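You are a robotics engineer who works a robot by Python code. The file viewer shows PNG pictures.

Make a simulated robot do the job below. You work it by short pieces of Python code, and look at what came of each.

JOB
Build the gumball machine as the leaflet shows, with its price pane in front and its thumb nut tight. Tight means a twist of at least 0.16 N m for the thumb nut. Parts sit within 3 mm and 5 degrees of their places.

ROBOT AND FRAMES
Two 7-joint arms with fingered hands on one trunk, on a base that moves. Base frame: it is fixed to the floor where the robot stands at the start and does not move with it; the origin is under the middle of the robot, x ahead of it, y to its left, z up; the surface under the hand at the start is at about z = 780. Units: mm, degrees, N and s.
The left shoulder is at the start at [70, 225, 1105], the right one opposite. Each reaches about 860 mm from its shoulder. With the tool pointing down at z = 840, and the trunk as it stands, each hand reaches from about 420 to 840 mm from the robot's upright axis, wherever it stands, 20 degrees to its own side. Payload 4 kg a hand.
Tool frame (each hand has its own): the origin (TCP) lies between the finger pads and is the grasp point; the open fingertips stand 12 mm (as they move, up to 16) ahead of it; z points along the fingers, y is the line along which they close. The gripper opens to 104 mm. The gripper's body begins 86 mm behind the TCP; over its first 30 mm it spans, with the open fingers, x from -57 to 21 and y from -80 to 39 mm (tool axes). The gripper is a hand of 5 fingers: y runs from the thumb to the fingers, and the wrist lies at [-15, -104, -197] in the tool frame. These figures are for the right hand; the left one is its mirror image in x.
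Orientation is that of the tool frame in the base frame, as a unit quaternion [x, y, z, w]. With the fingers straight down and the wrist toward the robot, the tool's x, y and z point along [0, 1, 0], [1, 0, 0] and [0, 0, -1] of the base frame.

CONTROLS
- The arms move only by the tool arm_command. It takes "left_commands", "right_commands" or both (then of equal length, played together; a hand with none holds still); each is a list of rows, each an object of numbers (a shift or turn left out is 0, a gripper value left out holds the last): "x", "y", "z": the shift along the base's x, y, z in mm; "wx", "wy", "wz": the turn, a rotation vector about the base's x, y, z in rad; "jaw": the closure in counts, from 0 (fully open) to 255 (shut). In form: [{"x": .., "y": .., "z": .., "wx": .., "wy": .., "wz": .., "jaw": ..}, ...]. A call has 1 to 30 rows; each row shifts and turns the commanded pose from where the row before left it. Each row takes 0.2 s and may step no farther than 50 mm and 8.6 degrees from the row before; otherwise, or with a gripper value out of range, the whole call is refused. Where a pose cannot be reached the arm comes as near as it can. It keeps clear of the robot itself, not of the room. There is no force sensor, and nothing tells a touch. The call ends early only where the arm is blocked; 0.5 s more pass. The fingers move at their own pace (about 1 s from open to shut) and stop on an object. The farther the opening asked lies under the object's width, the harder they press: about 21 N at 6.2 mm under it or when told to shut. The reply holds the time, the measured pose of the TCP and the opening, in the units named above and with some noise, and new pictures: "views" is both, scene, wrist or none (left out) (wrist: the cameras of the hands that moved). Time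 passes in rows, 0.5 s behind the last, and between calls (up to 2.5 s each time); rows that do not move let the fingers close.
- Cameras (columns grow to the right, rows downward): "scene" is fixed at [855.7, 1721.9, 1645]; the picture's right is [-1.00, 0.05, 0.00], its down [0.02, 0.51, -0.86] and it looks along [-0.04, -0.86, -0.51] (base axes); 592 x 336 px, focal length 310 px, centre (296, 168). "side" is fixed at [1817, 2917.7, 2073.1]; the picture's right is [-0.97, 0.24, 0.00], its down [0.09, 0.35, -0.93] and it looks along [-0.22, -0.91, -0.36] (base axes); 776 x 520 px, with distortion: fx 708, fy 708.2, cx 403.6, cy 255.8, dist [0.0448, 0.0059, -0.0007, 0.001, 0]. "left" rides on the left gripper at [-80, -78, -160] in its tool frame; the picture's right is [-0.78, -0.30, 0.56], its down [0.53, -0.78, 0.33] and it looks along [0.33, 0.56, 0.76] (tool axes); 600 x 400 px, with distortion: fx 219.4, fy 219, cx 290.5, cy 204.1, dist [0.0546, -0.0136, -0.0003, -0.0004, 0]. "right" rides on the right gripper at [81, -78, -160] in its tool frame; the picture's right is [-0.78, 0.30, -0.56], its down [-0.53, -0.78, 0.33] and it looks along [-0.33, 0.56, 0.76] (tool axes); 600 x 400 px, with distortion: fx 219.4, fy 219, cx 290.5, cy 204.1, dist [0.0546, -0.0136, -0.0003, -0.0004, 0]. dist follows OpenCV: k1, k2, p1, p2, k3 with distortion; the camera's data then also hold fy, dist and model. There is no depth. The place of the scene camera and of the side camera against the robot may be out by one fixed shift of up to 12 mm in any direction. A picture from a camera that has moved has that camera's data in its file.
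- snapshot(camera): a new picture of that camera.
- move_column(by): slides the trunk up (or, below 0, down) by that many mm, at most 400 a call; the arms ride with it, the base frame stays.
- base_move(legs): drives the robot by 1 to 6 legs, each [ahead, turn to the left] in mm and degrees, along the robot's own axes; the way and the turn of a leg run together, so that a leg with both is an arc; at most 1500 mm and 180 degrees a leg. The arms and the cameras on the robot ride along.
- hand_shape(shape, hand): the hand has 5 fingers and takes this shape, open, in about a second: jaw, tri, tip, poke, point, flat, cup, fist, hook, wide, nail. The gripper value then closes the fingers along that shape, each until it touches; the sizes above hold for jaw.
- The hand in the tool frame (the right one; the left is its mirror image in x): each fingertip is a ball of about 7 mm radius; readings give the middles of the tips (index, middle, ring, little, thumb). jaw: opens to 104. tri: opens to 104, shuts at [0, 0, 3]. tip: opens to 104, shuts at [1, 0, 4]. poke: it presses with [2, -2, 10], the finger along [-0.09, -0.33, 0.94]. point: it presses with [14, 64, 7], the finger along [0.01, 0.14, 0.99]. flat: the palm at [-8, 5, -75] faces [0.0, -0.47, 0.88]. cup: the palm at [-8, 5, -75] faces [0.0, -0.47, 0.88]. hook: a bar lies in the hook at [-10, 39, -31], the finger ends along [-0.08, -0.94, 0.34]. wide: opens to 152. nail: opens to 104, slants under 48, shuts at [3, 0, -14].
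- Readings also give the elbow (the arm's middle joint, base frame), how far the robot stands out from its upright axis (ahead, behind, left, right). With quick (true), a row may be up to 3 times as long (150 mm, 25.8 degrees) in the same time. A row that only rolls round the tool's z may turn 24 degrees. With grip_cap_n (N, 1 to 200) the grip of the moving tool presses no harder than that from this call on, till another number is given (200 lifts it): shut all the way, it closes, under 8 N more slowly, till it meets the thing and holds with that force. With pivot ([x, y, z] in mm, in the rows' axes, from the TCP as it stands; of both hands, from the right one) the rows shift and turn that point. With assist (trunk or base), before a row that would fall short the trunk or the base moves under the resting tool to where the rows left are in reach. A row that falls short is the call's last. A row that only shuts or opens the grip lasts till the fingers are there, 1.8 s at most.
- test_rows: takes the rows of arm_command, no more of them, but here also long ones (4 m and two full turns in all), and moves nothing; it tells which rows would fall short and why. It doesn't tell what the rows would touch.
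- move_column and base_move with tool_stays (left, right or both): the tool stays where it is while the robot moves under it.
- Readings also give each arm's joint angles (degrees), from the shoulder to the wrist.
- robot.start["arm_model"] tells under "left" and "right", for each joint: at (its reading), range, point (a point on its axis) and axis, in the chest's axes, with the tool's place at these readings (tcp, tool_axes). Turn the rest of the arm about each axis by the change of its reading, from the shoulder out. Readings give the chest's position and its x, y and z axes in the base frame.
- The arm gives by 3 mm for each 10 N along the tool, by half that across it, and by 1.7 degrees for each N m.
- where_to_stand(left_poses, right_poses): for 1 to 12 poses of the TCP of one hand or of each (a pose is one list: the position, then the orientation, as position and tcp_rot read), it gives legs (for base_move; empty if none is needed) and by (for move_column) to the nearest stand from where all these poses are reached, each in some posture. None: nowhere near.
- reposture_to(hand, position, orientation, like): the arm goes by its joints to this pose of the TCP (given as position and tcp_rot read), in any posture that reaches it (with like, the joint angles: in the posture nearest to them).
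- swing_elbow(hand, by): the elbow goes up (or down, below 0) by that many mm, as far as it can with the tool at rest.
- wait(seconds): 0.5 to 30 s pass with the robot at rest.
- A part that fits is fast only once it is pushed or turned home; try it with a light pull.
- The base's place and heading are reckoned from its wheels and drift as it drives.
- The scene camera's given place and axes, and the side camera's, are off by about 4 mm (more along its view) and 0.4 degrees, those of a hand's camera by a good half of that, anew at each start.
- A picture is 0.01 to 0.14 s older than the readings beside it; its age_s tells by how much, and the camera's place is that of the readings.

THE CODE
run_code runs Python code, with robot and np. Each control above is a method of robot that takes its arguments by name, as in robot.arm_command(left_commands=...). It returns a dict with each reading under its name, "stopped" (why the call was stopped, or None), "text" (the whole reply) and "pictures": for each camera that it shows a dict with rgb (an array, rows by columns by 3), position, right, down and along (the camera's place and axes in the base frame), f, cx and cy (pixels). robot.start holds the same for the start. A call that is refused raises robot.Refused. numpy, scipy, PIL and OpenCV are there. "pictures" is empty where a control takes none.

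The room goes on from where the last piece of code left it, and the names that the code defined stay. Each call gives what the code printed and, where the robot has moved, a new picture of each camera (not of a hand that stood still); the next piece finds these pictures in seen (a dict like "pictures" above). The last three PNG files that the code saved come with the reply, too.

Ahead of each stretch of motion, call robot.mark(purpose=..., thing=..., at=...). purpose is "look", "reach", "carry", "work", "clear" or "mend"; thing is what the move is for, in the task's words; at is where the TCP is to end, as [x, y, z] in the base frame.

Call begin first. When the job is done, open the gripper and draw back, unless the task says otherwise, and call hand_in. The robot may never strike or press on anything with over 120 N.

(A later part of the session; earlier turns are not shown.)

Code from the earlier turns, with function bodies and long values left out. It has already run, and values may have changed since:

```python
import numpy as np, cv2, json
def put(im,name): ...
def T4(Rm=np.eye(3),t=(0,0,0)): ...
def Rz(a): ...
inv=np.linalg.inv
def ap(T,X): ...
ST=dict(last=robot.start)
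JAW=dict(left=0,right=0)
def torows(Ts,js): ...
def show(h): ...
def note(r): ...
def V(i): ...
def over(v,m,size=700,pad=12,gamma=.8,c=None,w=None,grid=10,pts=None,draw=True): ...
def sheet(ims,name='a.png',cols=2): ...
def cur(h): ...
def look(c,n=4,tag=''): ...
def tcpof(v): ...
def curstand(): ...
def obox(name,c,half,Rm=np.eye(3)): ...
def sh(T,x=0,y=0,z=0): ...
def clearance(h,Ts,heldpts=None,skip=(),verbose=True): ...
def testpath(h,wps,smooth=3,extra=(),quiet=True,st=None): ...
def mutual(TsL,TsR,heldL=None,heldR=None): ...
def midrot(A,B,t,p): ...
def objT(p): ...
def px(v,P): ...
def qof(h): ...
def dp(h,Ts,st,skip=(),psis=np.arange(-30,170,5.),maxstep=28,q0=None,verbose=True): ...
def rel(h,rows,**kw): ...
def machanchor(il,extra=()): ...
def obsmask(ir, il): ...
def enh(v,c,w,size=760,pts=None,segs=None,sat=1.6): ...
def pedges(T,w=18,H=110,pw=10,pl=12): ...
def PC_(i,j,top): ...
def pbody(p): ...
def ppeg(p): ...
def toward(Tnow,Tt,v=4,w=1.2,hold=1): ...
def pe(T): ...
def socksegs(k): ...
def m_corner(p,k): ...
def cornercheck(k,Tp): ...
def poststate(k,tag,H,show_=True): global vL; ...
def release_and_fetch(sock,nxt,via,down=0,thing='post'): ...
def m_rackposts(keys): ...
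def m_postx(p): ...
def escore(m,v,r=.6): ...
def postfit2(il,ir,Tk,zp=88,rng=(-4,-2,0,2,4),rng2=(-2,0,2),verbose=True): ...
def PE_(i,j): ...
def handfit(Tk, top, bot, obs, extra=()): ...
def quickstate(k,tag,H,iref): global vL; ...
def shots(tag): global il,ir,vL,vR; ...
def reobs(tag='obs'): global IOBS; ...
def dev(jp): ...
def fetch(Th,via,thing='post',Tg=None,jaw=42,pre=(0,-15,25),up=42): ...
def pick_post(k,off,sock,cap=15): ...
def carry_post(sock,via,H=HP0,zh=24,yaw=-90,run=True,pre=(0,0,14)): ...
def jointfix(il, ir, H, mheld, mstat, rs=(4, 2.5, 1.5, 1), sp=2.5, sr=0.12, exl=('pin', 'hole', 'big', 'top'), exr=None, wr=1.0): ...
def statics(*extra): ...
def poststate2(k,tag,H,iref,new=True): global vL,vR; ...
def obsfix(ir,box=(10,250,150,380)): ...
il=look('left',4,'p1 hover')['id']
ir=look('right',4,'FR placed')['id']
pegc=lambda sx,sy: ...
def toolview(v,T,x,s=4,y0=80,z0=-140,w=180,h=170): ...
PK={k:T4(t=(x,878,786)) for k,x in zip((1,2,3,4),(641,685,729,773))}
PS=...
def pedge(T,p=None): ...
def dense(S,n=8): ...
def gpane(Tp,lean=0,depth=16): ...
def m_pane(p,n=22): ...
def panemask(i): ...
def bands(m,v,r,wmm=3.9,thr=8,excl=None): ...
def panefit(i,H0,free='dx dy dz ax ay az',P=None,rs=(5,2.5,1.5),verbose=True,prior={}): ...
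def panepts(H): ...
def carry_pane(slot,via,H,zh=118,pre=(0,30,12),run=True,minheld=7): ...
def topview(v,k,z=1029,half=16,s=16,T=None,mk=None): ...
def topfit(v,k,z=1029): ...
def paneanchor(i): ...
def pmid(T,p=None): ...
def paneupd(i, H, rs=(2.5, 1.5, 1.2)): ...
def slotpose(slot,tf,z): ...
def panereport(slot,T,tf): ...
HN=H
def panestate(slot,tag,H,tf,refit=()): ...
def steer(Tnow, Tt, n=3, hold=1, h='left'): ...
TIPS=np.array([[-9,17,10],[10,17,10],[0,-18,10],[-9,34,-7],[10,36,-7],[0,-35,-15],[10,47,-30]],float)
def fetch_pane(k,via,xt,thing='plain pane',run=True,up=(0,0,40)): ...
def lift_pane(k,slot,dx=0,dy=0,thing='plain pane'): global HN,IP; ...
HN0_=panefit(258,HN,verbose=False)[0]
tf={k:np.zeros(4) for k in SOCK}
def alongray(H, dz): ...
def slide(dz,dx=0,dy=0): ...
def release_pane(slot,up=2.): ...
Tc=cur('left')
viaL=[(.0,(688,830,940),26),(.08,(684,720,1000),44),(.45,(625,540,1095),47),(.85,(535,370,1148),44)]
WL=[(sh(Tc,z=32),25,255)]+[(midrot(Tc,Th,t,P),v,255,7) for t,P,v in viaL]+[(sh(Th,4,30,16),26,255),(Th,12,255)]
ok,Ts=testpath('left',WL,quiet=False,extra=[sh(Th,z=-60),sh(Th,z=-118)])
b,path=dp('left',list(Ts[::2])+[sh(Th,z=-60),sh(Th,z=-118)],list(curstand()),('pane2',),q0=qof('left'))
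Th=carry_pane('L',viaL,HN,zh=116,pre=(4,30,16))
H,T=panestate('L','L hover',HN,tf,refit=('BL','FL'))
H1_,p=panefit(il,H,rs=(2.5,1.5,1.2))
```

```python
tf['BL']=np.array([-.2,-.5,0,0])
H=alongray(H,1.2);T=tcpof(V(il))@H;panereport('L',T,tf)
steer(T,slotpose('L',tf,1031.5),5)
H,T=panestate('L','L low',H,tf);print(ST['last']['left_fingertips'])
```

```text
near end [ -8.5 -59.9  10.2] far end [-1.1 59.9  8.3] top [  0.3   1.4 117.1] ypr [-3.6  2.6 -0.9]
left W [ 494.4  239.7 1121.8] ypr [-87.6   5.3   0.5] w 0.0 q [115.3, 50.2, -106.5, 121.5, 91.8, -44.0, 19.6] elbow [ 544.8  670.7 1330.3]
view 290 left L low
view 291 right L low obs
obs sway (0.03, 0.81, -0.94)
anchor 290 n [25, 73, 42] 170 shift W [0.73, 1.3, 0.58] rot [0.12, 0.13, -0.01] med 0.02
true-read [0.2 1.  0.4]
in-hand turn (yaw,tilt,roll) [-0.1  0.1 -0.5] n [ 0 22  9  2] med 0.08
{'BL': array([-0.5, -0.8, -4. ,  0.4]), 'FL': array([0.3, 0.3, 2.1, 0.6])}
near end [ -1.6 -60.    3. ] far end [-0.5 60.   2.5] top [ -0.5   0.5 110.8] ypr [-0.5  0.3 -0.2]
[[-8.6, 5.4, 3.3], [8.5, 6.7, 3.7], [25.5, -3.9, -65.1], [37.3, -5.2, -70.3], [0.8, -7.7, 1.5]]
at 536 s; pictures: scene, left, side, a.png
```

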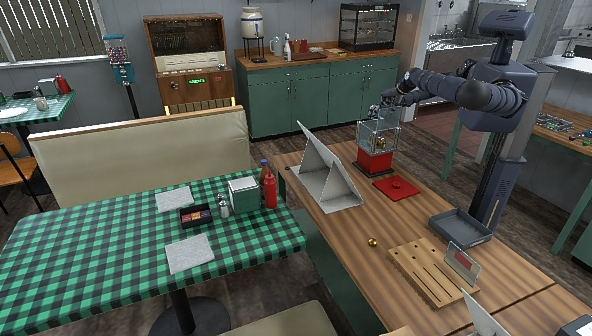

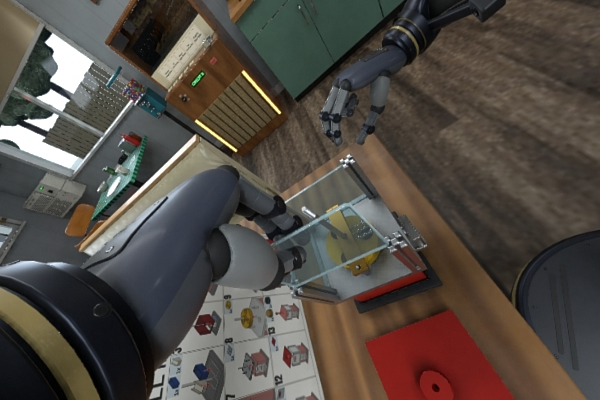

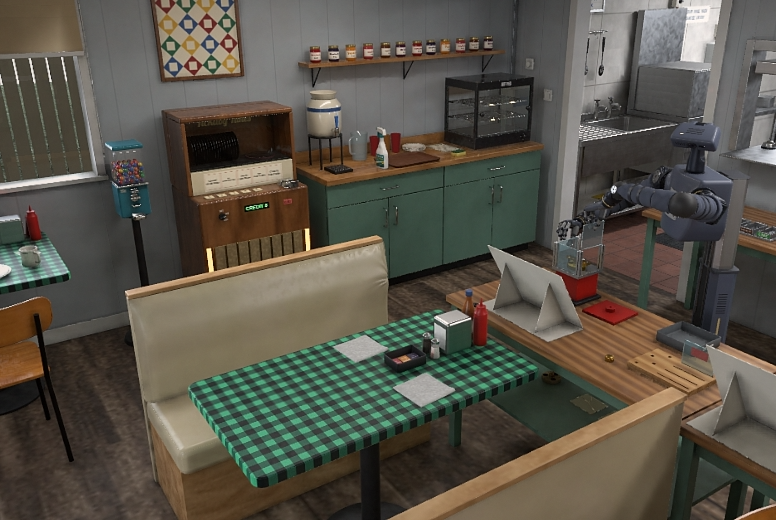

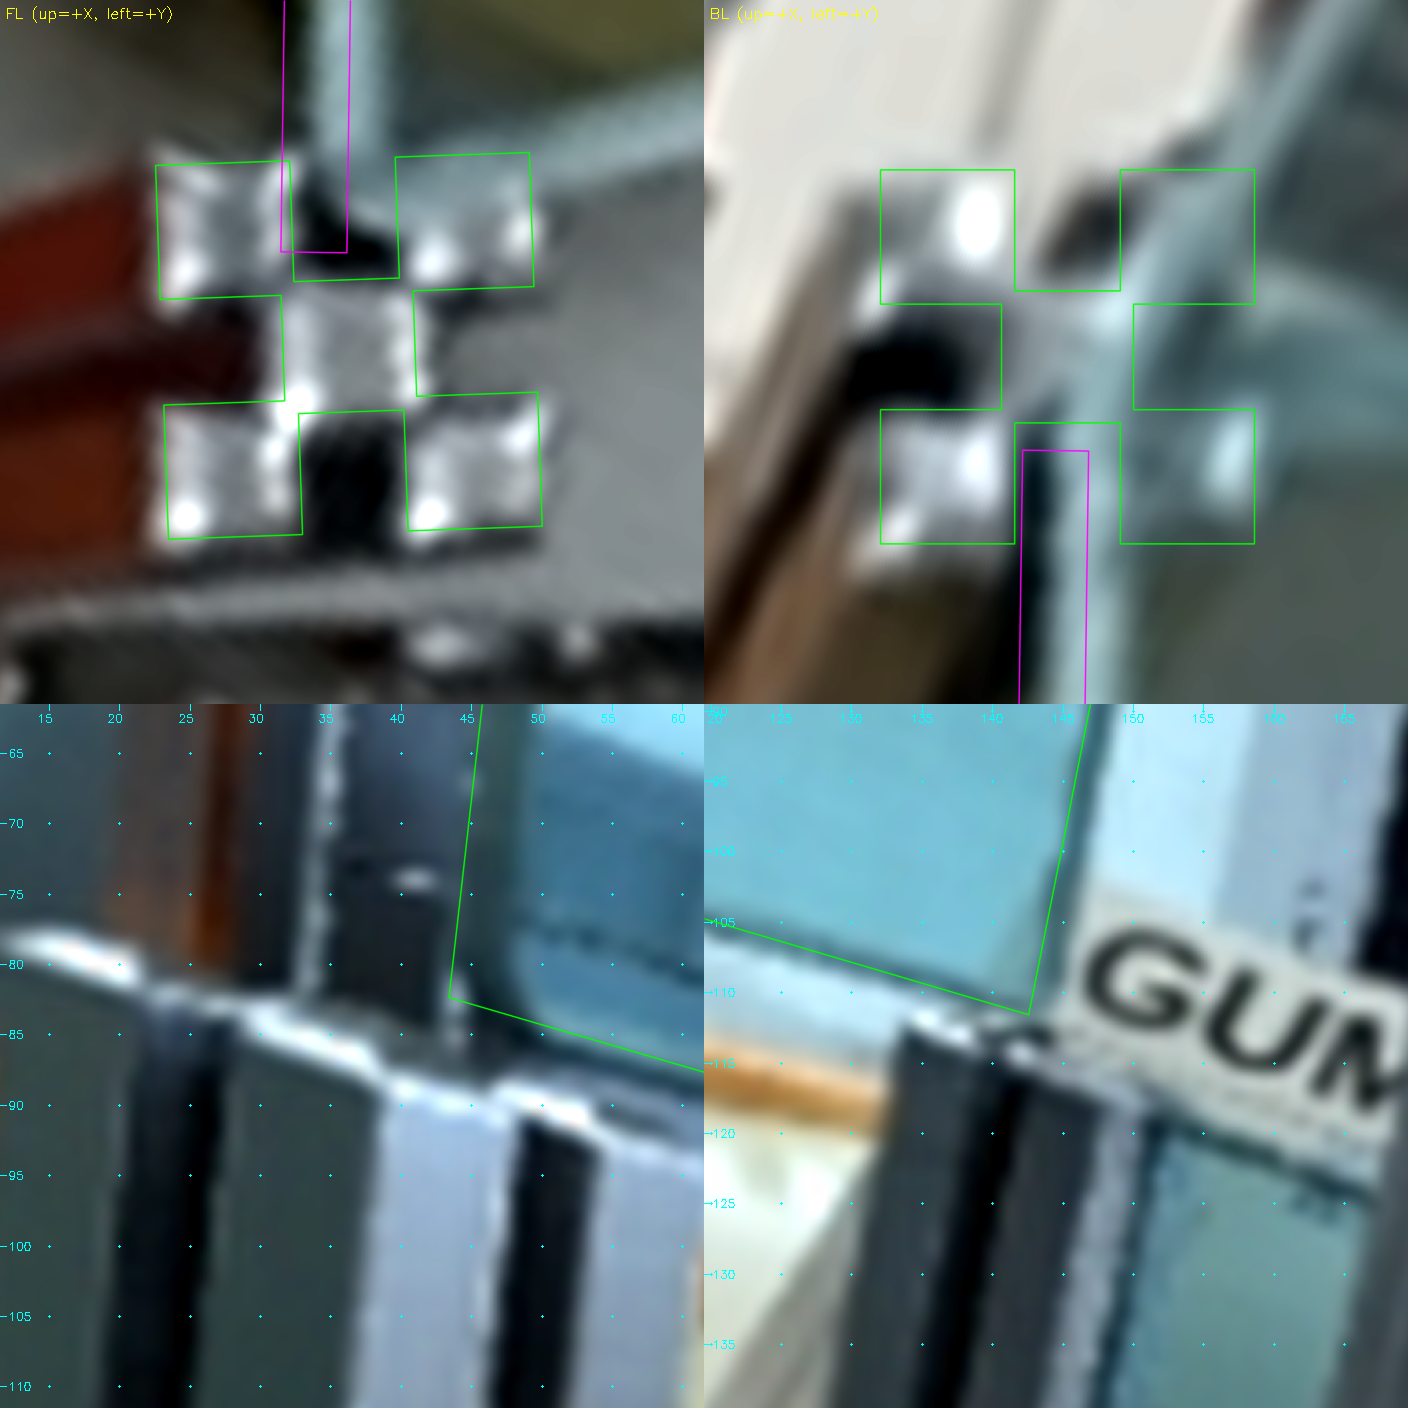

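```python
def steer_in(Tnow,Tt,down,h='left'):
    Tc=cur(h);Te=Tt@inv(Tnow)@Tc;Ts=[midrot(Tc,Te,k/2,Tc[:3,3]+(Te[:3,3]-Tc[:3,3])*k/2) for k in range(3)]+[Te]
    z=0
    for d in down: z-=d;Ts.append(sh(Te,z=z))
    rows=torows(Ts,[JAW[h]]*len(Ts))
    for r in rows: r.pop('jaw',None)
    r=note(robot.arm_command(**{h+'_commands':rows+[{}]}));show(h)
    t=[l for l in r['text'].split('\n') if 'reach' in l or 'short' in l]
    if t or r['stopped']: print(t,r['stopped'])
steer_in(T,slotpose('L',tf,1031.5)@T4(Rz(-.07),(-.22,0,0)),[2,2,2,2])
H,T=panestate('L','L in',H,tf);print(ST['last']['left_fingertips'])
c=clearance('left',[sh(cur('left'),z=-z) for z in(40,70,103)],TIPS);print(ap(inv(sh(tcpof(V(il)),z=-103)),[495.5,174.8,1075.6]))
```

```text
left W [ 493.7  239.  1111.5] ypr [-87.    5.9   0.6] w 0.0 q [114.2, 50.6, -107.2, 122.5, 88.4, -42.7, 21.9] elbow [ 544.9  670.8 1327.5]
view 292 left L in
view 293 right L in obs
obs sway (0.03, 0.44, -0.88)
anchor 292 n [27, 73, 40] 163 shift W [1.53, 2.11, 1.73] rot [0.22, 0.16, -0.0] med 0.03
true-read [0.8 1.6 1.6]
in-hand turn (yaw,tilt,roll) [ 0.1 -0.  -1.2] n [ 0 20  8] med 0.08
{'BL': array([-0.1, -1.1, -1.2,  0.4]), 'FL': array([0.5, 0.3, 1.1, 0.7])}
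near end [  0.2 -61.7  -5. ] far end [ 0.1 58.2 -7.8] top [ -0.6   0.7 101.6] ypr [ 0.1 -0.4 -1.3]
[[-8.6, 5.4, 3.3], [8.5, 6.7, 3.7], [25.5, -3.9, -65.1], [37.3, -5.2, -70.3], [0.8, -7.7, 1.5]]
hand [59, 48, 21]
held [27, 18, 18]
[ -1.7  72.2 -58.3]
at 538 s; pictures: scene, left, side, a.png
```

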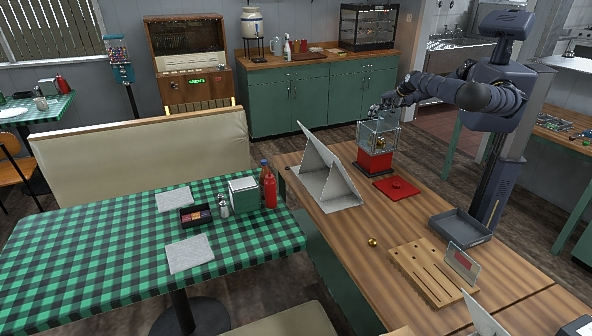

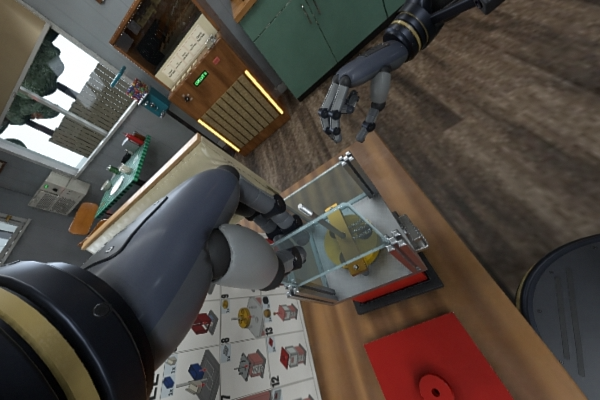

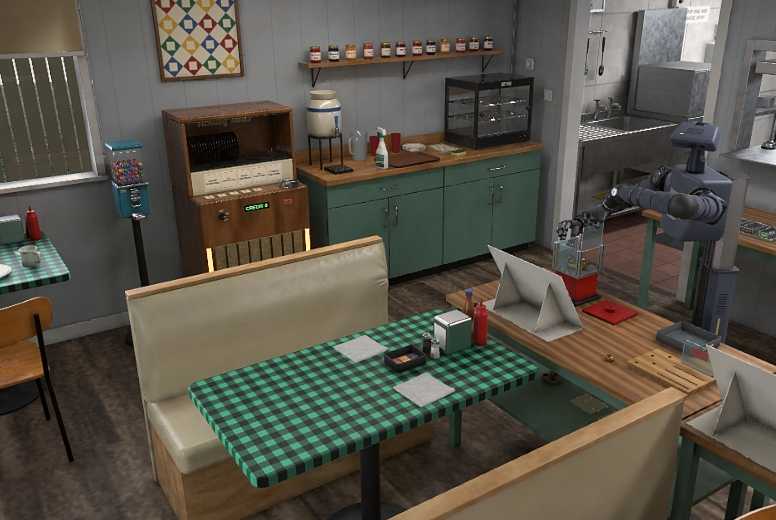

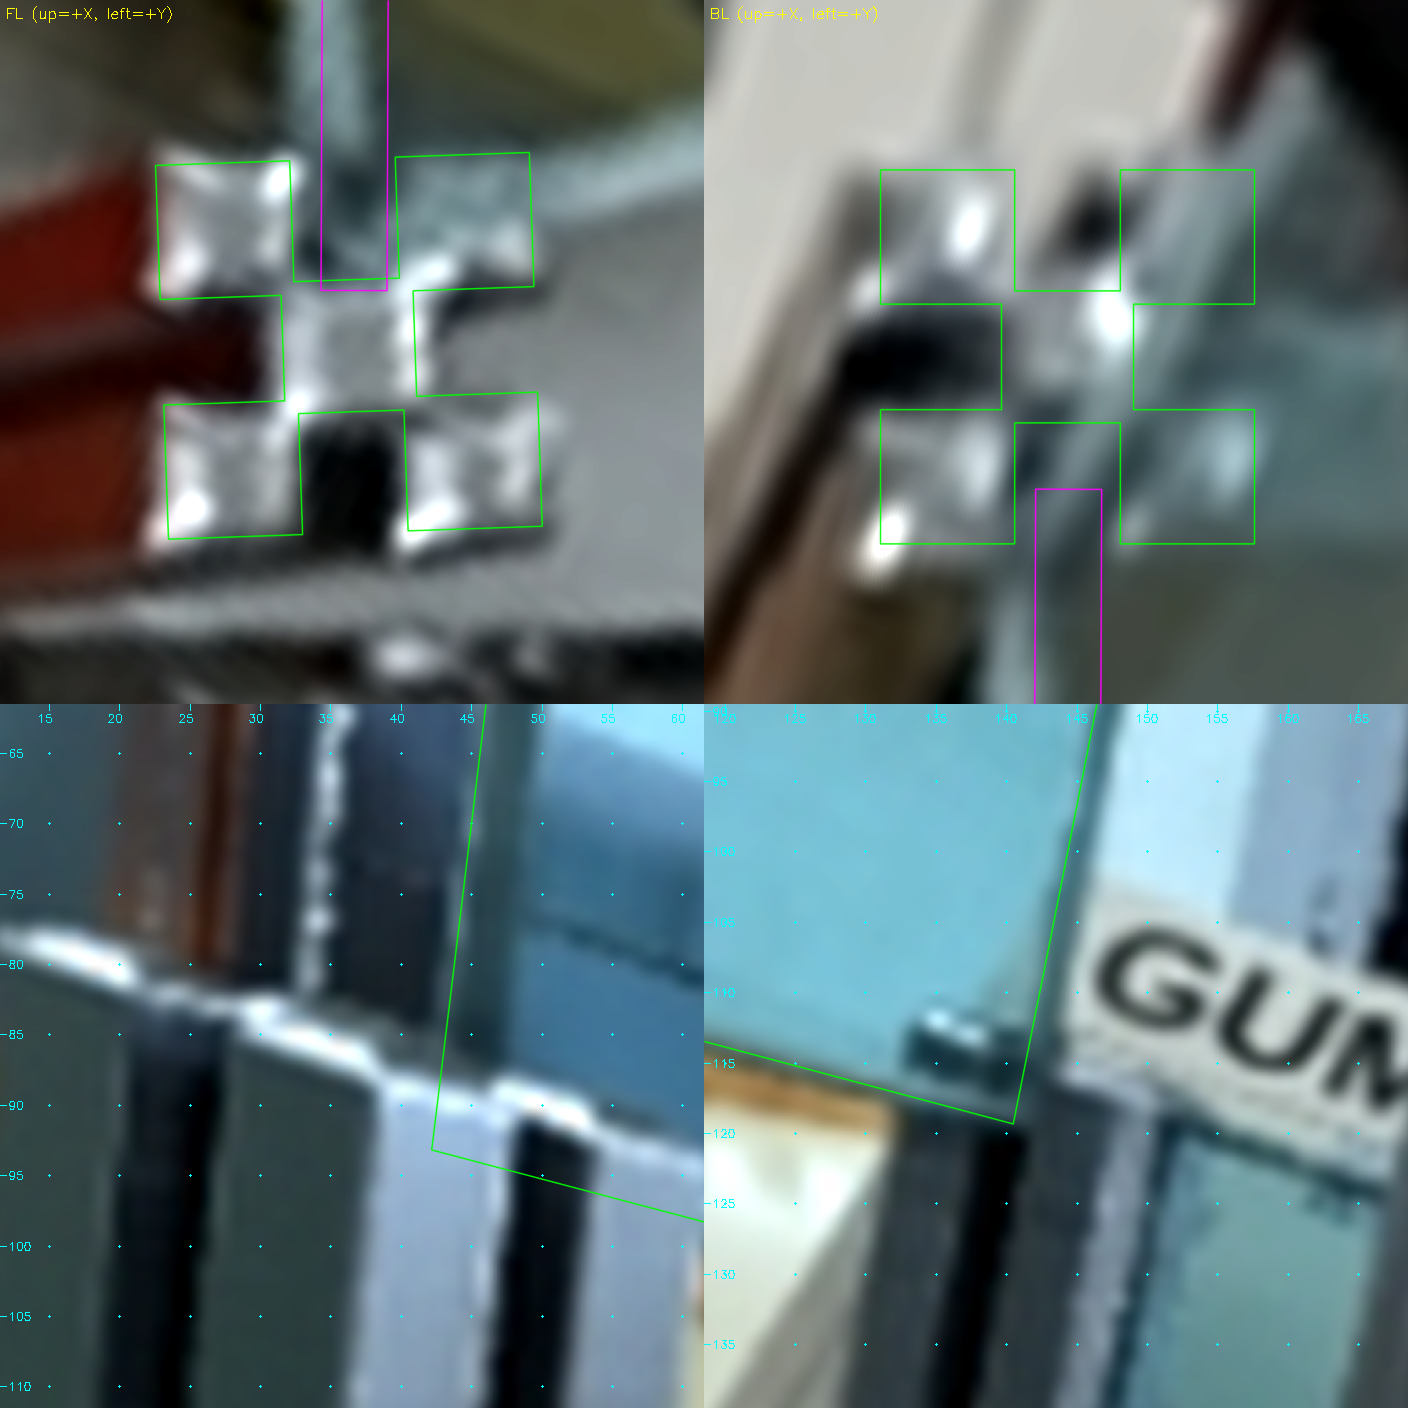

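```python
slide(95,dx=.6,dy=0)
shots('L down');paneanchor(il);T=tcpof(V(il))@H;panereport('L',T,tf)
sheet([enh(V(il),(340,240),130,segs=pmid(T),sat=1.2),enh(V(ir),px(V(ir),[490,240,1000]),150,segs=pmid(T),sat=1.2)])
```

```text
left W [ 492.8  239.  1017.8] ypr [-87.    5.9   0.6] w 0.0 q [103.5, 49.7, -112.9, 123.2, 69.0, -35.3, 30.5] elbow [ 557.6  659.  1284. ]
[] [[-8.0, 4.9, 4.0], [11.4, 6.2, 3.8], [25.5, -3.9, -65.1], [37.3, -5.2, -70.3], [0.8, -7.7, 1.5]]
view 294 left L down
view 295 right L down obs
obs sway (0.03, 0.56, -0.94)
anchor 294 n [28, 67, 25] 92 shift W [0.71, 2.1, 0.63] rot [0.22, 0.03, -0.02] med 0.03
true-read [0.3 1.5 0.8]
near end [  0.5 -63.  -99.6] far end [   0.3   57.  -102.2] top [-0.5 -0.7  7. ] ypr [ 0.1 -0.4 -1.2]
at 540 s; pictures: scene, left, side, a.png
```

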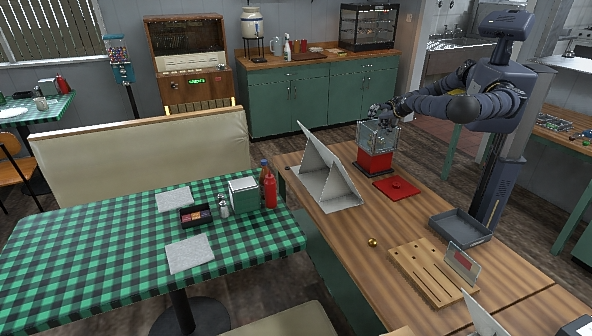

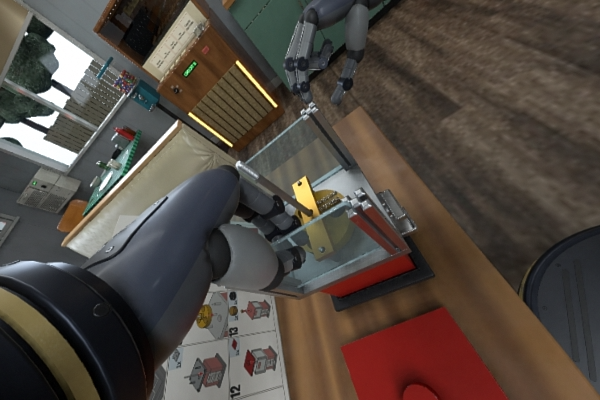

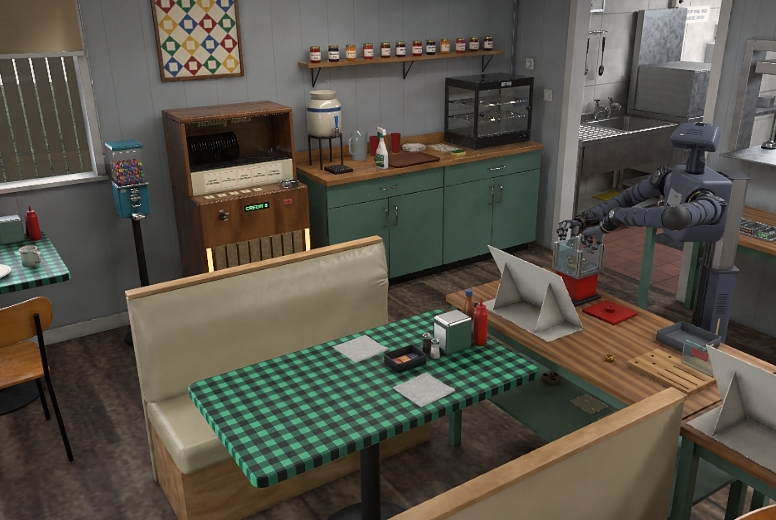

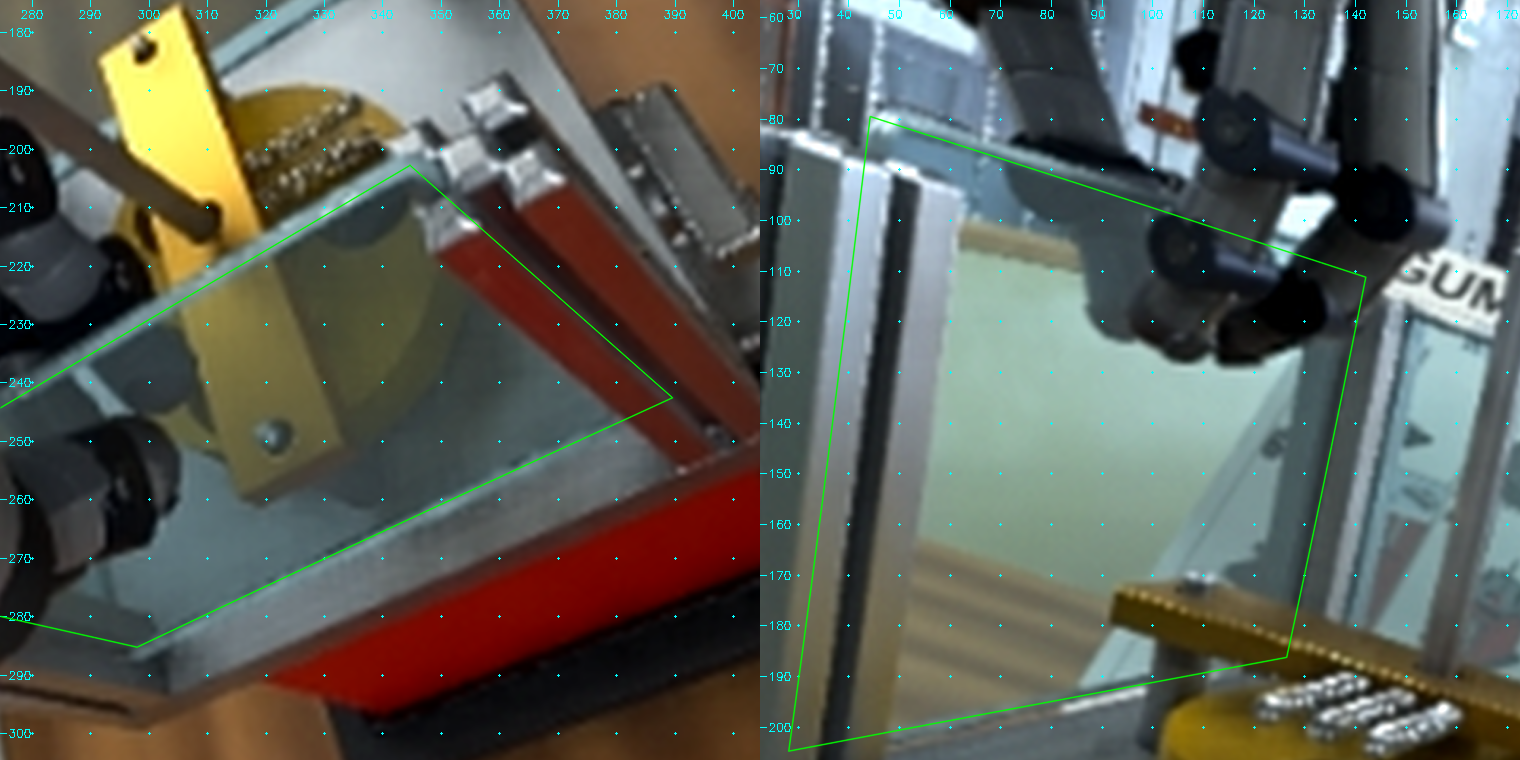

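```python
z0=cur('left')[2,3]
rel('left',[(.6,0,-3),(.5,0,-2.7),(0,0,-2.2),(0,0,0)])
shots('L seat');paneanchor(il);print(ST['last']['left_fingertips'],cur('left')[2,3]-z0)
S=slotpose('L',tf,921)
sheet([enh(V(il),(340,240),130,segs=pmid(S),sat=1.2),enh(V(ir),px(V(ir),[490,240,985]),150,segs=pmid(S),sat=1.2)])
```

```text
left W [ 495.1  239.5 1009.4] ypr [-87.1   6.    0.6] w 0.0 q [102.3, 49.7, -113.1, 122.7, 67.7, -34.7, 30.6] elbow [ 559.   656.9 1277.6]
view 296 left L seat
view 297 right L seat obs
obs sway (0.03, 0.38, -0.88)
anchor 296 n [28, 68, 29] 92 shift W [0.5, 2.06, 1.12] rot [0.18, 0.05, -0.09] med 0.04
true-read [0.1 1.6 1.2]
[[-8.0, 4.9, 4.0], [6.8, 5.5, 4.3], [25.5, -3.9, -65.1], [37.3, -5.2, -70.3], [0.8, -7.7, 1.5]] -8.391941071091082
at 542 s; pictures: scene, left, side, a.png
```

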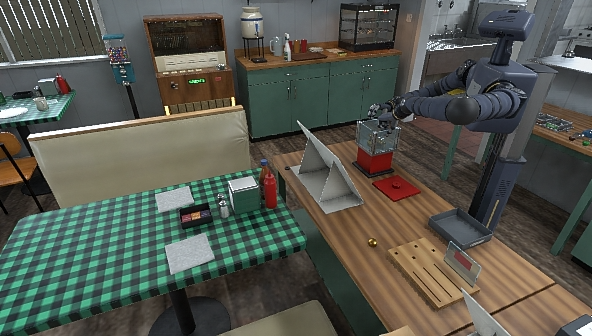

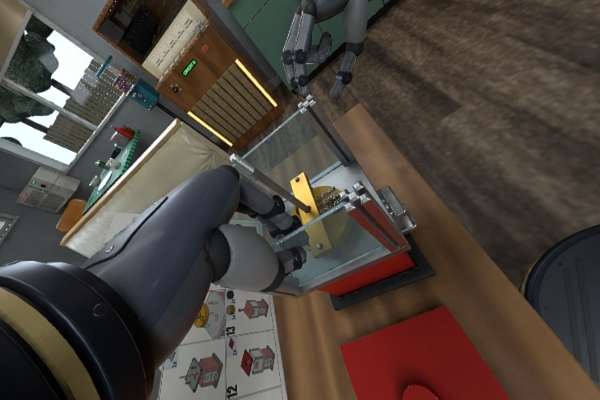

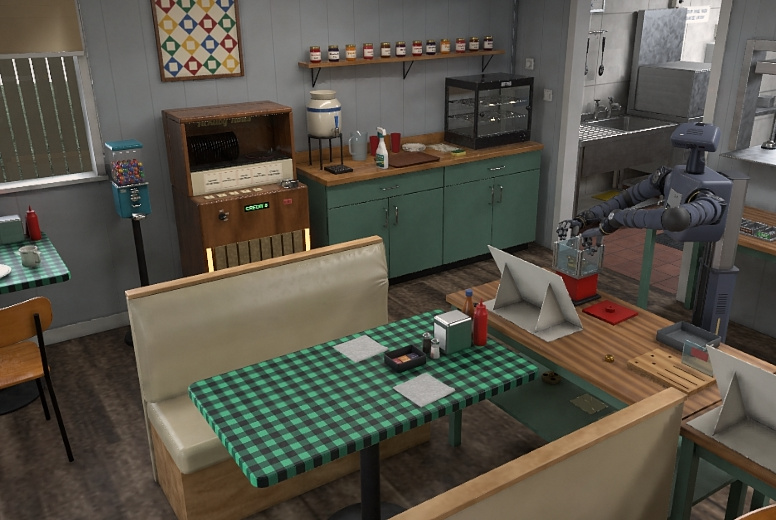

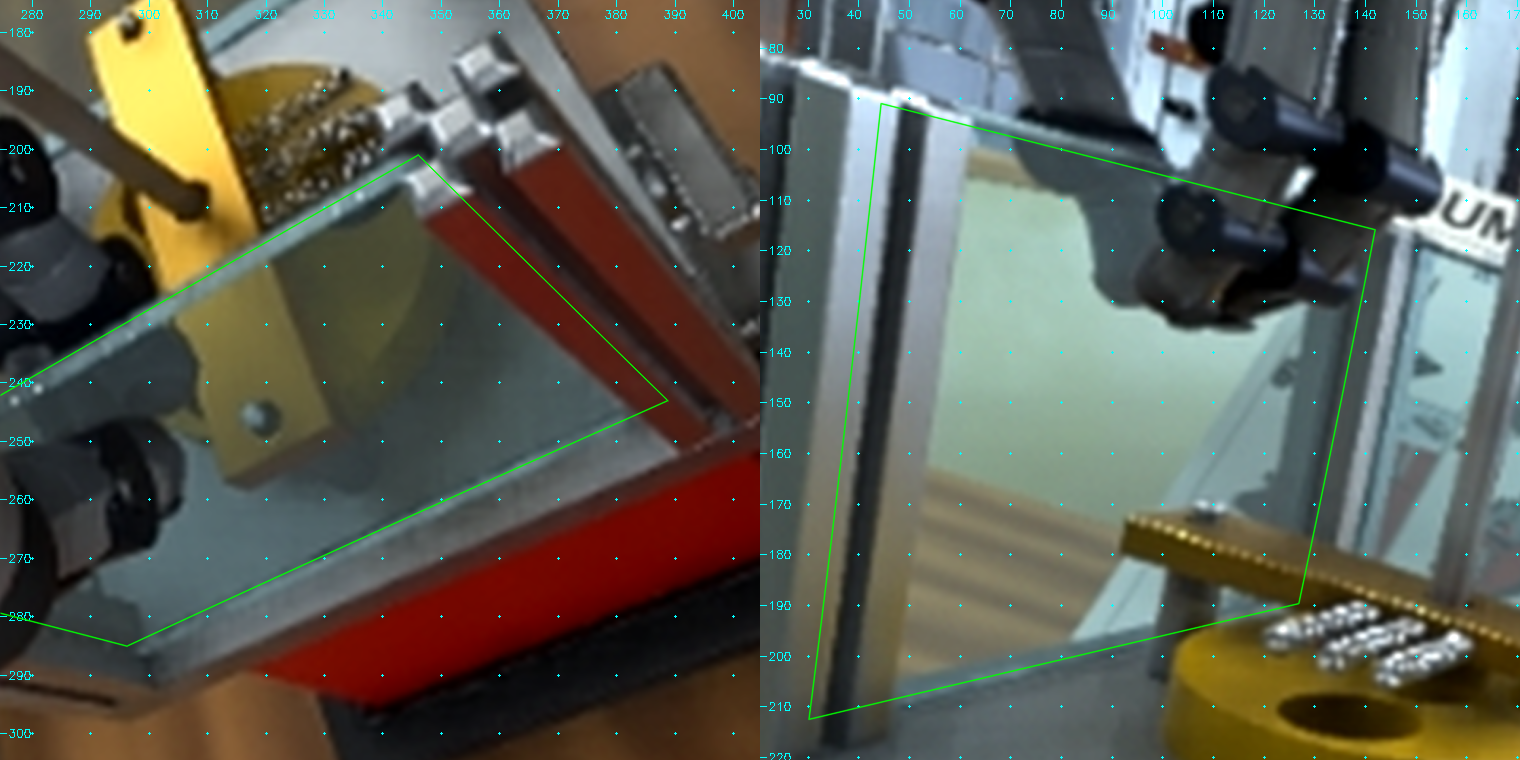

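```python
obox('paneL',(494.5,240.4,975),(2,62,54),Rz(-90))
via=[(.05,(500,275,1075),32),(.3,(535,400,1075),48),(.7,(590,620,1030),48),(.95,(628,795,972),46)]
if fetch_pane(1,via,640.,run=False,up=(0,0,40)):
    release_pane('L',up=.6)
    if fetch_pane(1,via,640.,thing='price pane',up=(0,0,40)):
        v=look('left',4,'pane1 pre');print(ST['last']['left_fingertips'])
        PK[1]=T4(t=(641,878,784));w=look('right',4,'L released');obsfix(w['id']);w=V(w['id'])
        sheet([enh(v,(325,245),130,segs=pmid(PK[1]),sat=1.2),enh(w,(135,170),260,segs=pmid(PS['L']),sat=1.2)])
```

```text
left every row is in reach
hand [10, 14, 27, 44, 63, 83, 110, 147, 182, 215, 251, 261, 248, 216, 180, 147, 120, 104, 88, 72, 57, 43, 32, 21, 14, 11]
held [14, 14, 14, 15, 24, 45, 78, 109, 147, 188, 232, 225, 209, 198, 170, 129, 92, 66, 50, 36, 22, 15, 14, 14, 14, 14]
26 160
not run True
left W [ 495.   239.3 1009.4] ypr [-87.1   6.    0.6] w 14.8 q [102.3, 49.6, -113.1, 122.7, 67.7, -34.7, 30.6] elbow [ 559.   656.9 1277.6]
left every row is in reach
hand [10, 14, 27, 44, 63, 83, 109, 146, 181, 214, 251, 261, 248, 216, 180, 147, 120, 104, 88, 72, 57, 43, 32, 21, 14, 11]
held [14, 14, 14, 15, 24, 45, 78, 109, 147, 188, 232, 225, 209, 198, 170, 129, 92, 66, 50, 36, 22, 15, 14, 14, 14, 14]
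26 160
left W [640.2 877.9 874.1] ypr [-0.  -0.4 -0. ] w 16.7 q [120.3, 132.0, -124.1, 94.1, 67.3, -44.8, 3.5] elbow [ 233.7  890.2 1126.3]
   err [-0.3 -0.1  0.1] [-0.   0.4 -0. ] rows 26
[]
view 298 left pane1 pre
[[-8.8, 16.3, 4.3], [7.9, 16.4, 4.0], [24.9, -7.7, -56.2], [35.6, -8.6, -62.2], [0.1, -16.5, 2.9]]
view 299 right L released
at 548 s; pictures: scene, left, side, a.png
```

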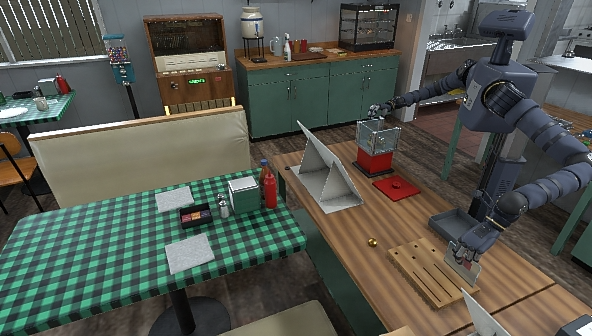

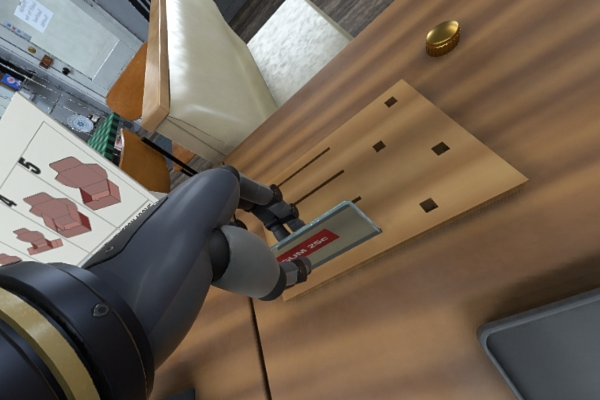

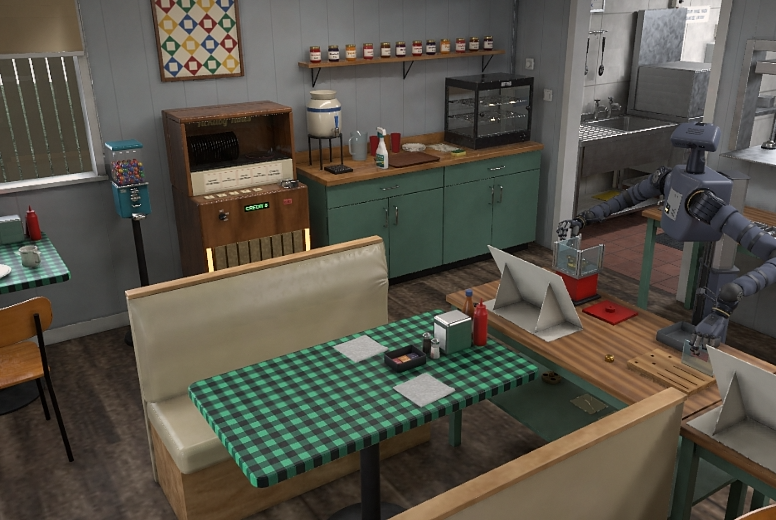

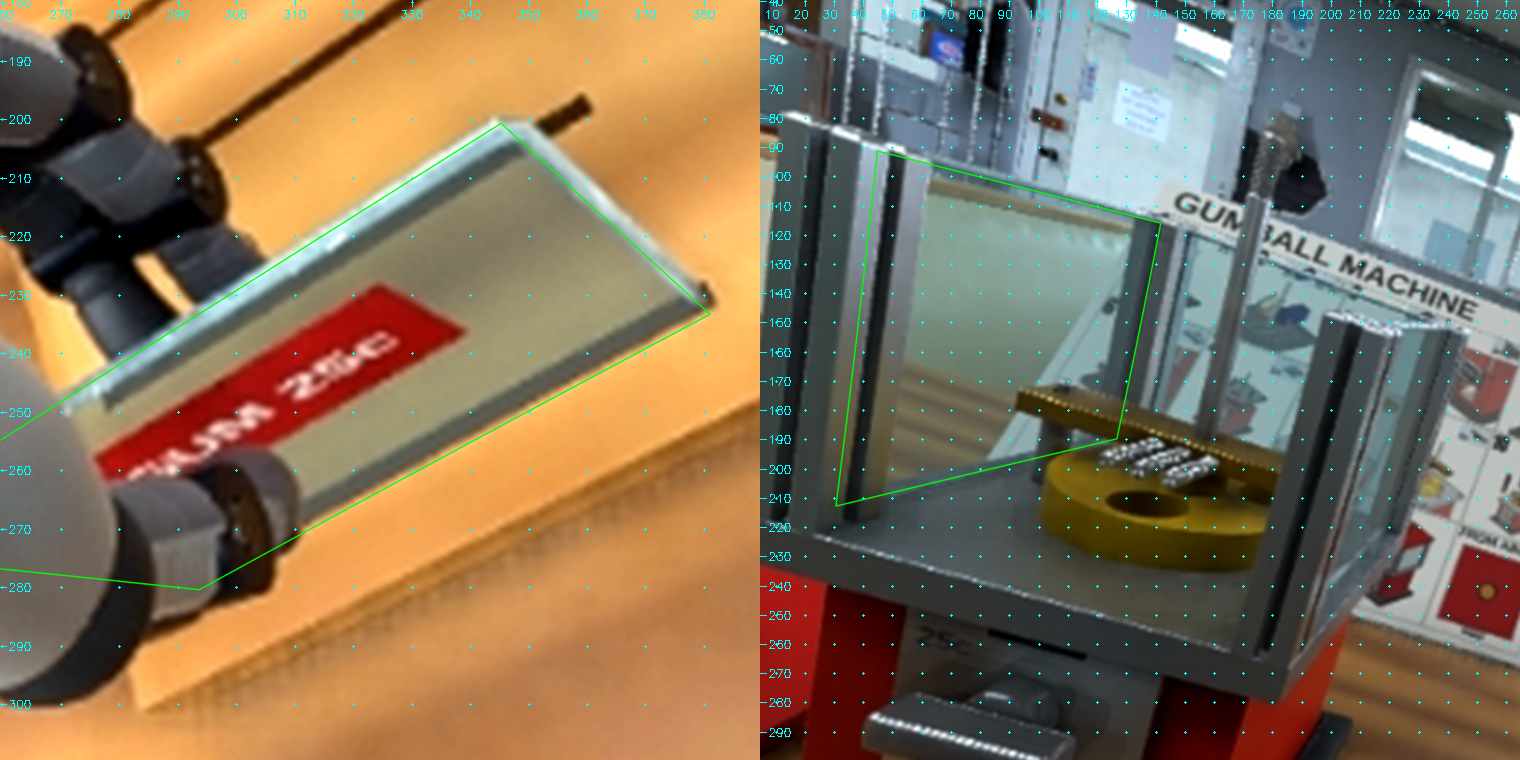

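```python
Tc=cur('left');Th=sh(PS['F'],z=116)@inv(HN0_);print(Th[:3,3])
viaF=[(.1,(640,830,940),26),(.25,(636,720,1000),44),(.5,(605,560,1085),46),(.75,(530,420,1140),46),(.95,(455,320,1150),42)]
WL=[(sh(Tc,z=32),25,255)]+[(midrot(Tc,Th,t,P),v,255,7) for t,P,v in viaF]+[(sh(Th,2,30,14),26,255),(Th,12,255)]
ok,Ts=testpath('left',WL,quiet=False,extra=[sh(Th,z=-60),sh(Th,z=-118)]);c=clearance('left',list(Ts)+[sh(Th,z=-116)],panepts(HN0_),skip=('pane1',))
print(mutual([Th,sh(Th,z=-60),sh(Th,z=-116)],[cur('right')]*3,panepts(HN0_)))
b,path=dp('left',list(Ts[::2])+[sh(Th,z=-60),sh(Th,z=-118)],list(curstand()),('pane1',),q0=qof('left'));print(b);[print(p) for p in path]
```

```text
[ 428.8  177.5 1126.5]
left every row is in reach
hand [106, 112, 129, 148, 161, 176, 194, 212, 231, 249, 267, 281, 279, 275, 251, 232, 210, 189, 173, 162, 154, 147, 134, 122, 113, 105, 100, 99, 21]
held [-5, -5, 11, 30, 45, 62, 82, 102, 123, 143, 164, 178, 192, 198, 161, 126, 99, 69, 43, 30, 29, 26, 24, 22, 18, 13, 9, 8, -5]
[85, 83, 83]
0.5826282117649271
([104, 125, -123, 94, 73, -33, 11], 100, 21)
([100, 125, -118, 97, 74, -35, 12], 100, 21)
([100, 127, -113, 105, 68, -42, 19], 95, 20)
([108, 127, -111, 116, 60, -55, 30], 85, 19)
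([105, 120, -106, 127, 56, -64, 46], 85, 16)
([102, 110, -98, 136, 56, -76, 62], 85, 8)
([96, 95, -85, 141, 60, -90, 77], 85, 3)
([100, 76, -81, 143, 67, -105, 94], 85, 0)
([113, 56, -91, 141, 77, -110, 113], 95, 2)
([118, 37, -93, 137, 85, -110, 128], 105, 5)
([119, 24, -95, 129, 87, -108, 133], 110, 6)
([116, 16, -95, 120, 85, -109, 133], 110, 5)
([114, 10, -95, 113, 83, -109, 132], 110, 6)
([113, 7, -96, 110, 81, -108, 132], 110, 6)
([108, 5, -102, 111, 76, -105, 136], 110, 10)
([102, 4, -108, 110, 70, -101, 140], 110, 13)
at 548 s; pictures: scene, side
```

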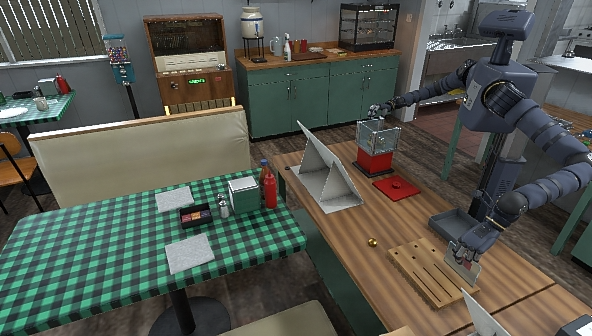

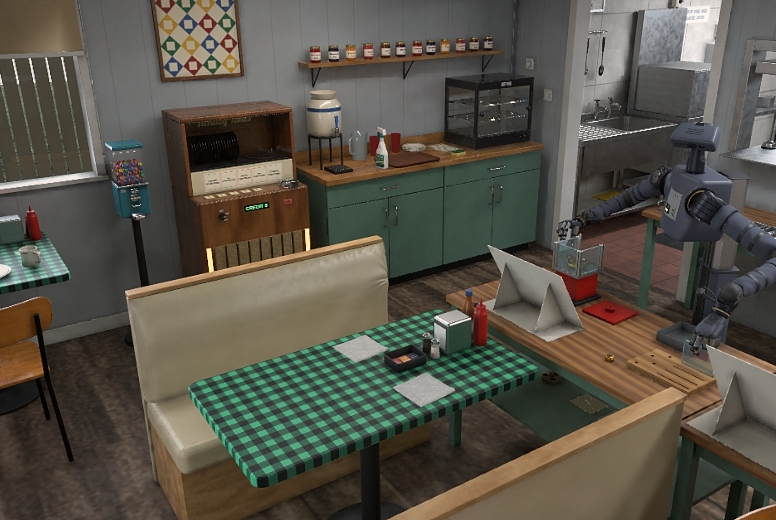

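```python
viaF=[(.1,(655,830,940),26),(.25,(690,720,1000),44),(.5,(700,560,1075),46),(.75,(635,400,1146),46),(.9,(520,290,1156),44),(.97,(450,225,1148),34)]
WL=[(sh(Tc,z=32),25,255)]+[(midrot(Tc,Th,t,P),v,255,7) for t,P,v in viaF]+[(sh(Th,2,10,14),26,255),(Th,12,255)]
ok,Ts=testpath('left',WL,quiet=False,extra=[sh(Th,z=-60),sh(Th,z=-118)]);c=clearance('left',list(Ts),panepts(HN0_),skip=('pane1',))
b,path=dp('left',list(Ts[::2])+[sh(Th,z=-60),sh(Th,z=-118)],list(curstand()),('pane1',),q0=qof('left'));print(b);[print(p) for p in path]
if ok and b>4: lift_pane(1,'F',dx=.3,dy=-.3,thing='price pane')
```

```text
left every row is in reach
hand [106, 112, 129, 147, 162, 178, 196, 216, 235, 254, 248, 222, 206, 203, 211, 221, 209, 192, 179, 170, 152, 140, 135, 125, 116, 107, 101, 99]
held [-5, -5, 11, 29, 44, 60, 79, 98, 117, 136, 155, 150, 132, 132, 148, 149, 112, 75, 44, 36, 36, 21, 22, 28, 24, 17, 10, 8]
7.303084314824574
([93, 121, -121, 94, 76, -25, 15], 110, 25)
([82, 120, -113, 96, 79, -23, 17], 115, 26)
([74, 120, -104, 102, 74, -26, 28], 115, 26)
([71, 117, -95, 110, 65, -35, 42], 110, 29)
([66, 111, -81, 115, 61, -47, 54], 105, 28)
([53, 103, -59, 120, 60, -60, 64], 100, 24)
([43, 88, -36, 122, 57, -81, 67], 85, 22)
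([67, 73, -50, 124, 55, -100, 73], 75, 14)
([90, 60, -71, 124, 60, -108, 86], 80, 7)
([110, 48, -92, 125, 70, -106, 105], 95, 8)
([116, 33, -97, 123, 79, -106, 118], 105, 9)
([117, 21, -97, 119, 83, -107, 127], 110, 8)
([119, 10, -99, 113, 86, -104, 131], 115, 10)
([117, 6, -99, 109, 84, -104, 132], 115, 10)
([111, 4, -105, 111, 79, -100, 137], 115, 14)
([106, 2, -111, 110, 73, -97, 142], 115, 17)
left W [641.6 877.2 874.7] ypr [-0.  -0.4 -0.1] w 16.7 q [120.3, 131.8, -124.1, 94.1, 67.3, -44.9, 3.7] elbow [ 230.3  887.2 1126. ]
left W [641.6 877.3 874.6] ypr [-0.  -0.4 -0.1] w 0.2 q [120.3, 131.8, -124.1, 94.1, 67.3, -44.9, 3.7] elbow [ 233.5  888.1 1124.5]
   tips [[-9.4, 7.5, 3.7], [8.7, 6.7, 3.7], [24.7, -6.7, -56.0], [36.3, -7.9, -62.5], [0.0, -7.1, 3.1]]
left W [640.9 876.  906.2] ypr [-0.  -0.3 -0. ] w 0.2 q [118.2, 131.9, -118.6, 97.1, 68.2, -49.2, 4.5] elbow [ 230.2  892.7 1135.4]
[[-9.1, 5.4, 5.2], [7.8, 7.3, 3.8], [25.6, -6.4, -65.5], [36.7, -6.8, -69.7], [0.0, -5.9, 4.2]]
view 300 left pane1 lifted
dx=2.66(0.18) dy=2.14(0.19) dz=-0.55(0.64) ax=-0.12(0.15) ay=-1.16(0.10) az=-0.27(0.12) n [ 6 22 20  3] med 0.07 pinch in pane [-0.2  0.8 86.9] bw [np.float64(2.6), np.float64(3.1), np.float64(3.1), np.float64(3.1)]
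[-2.   2.5 -0.5] [637.4 874.6 816.3]
at 551 s; pictures: scene, left, side, a.png
```

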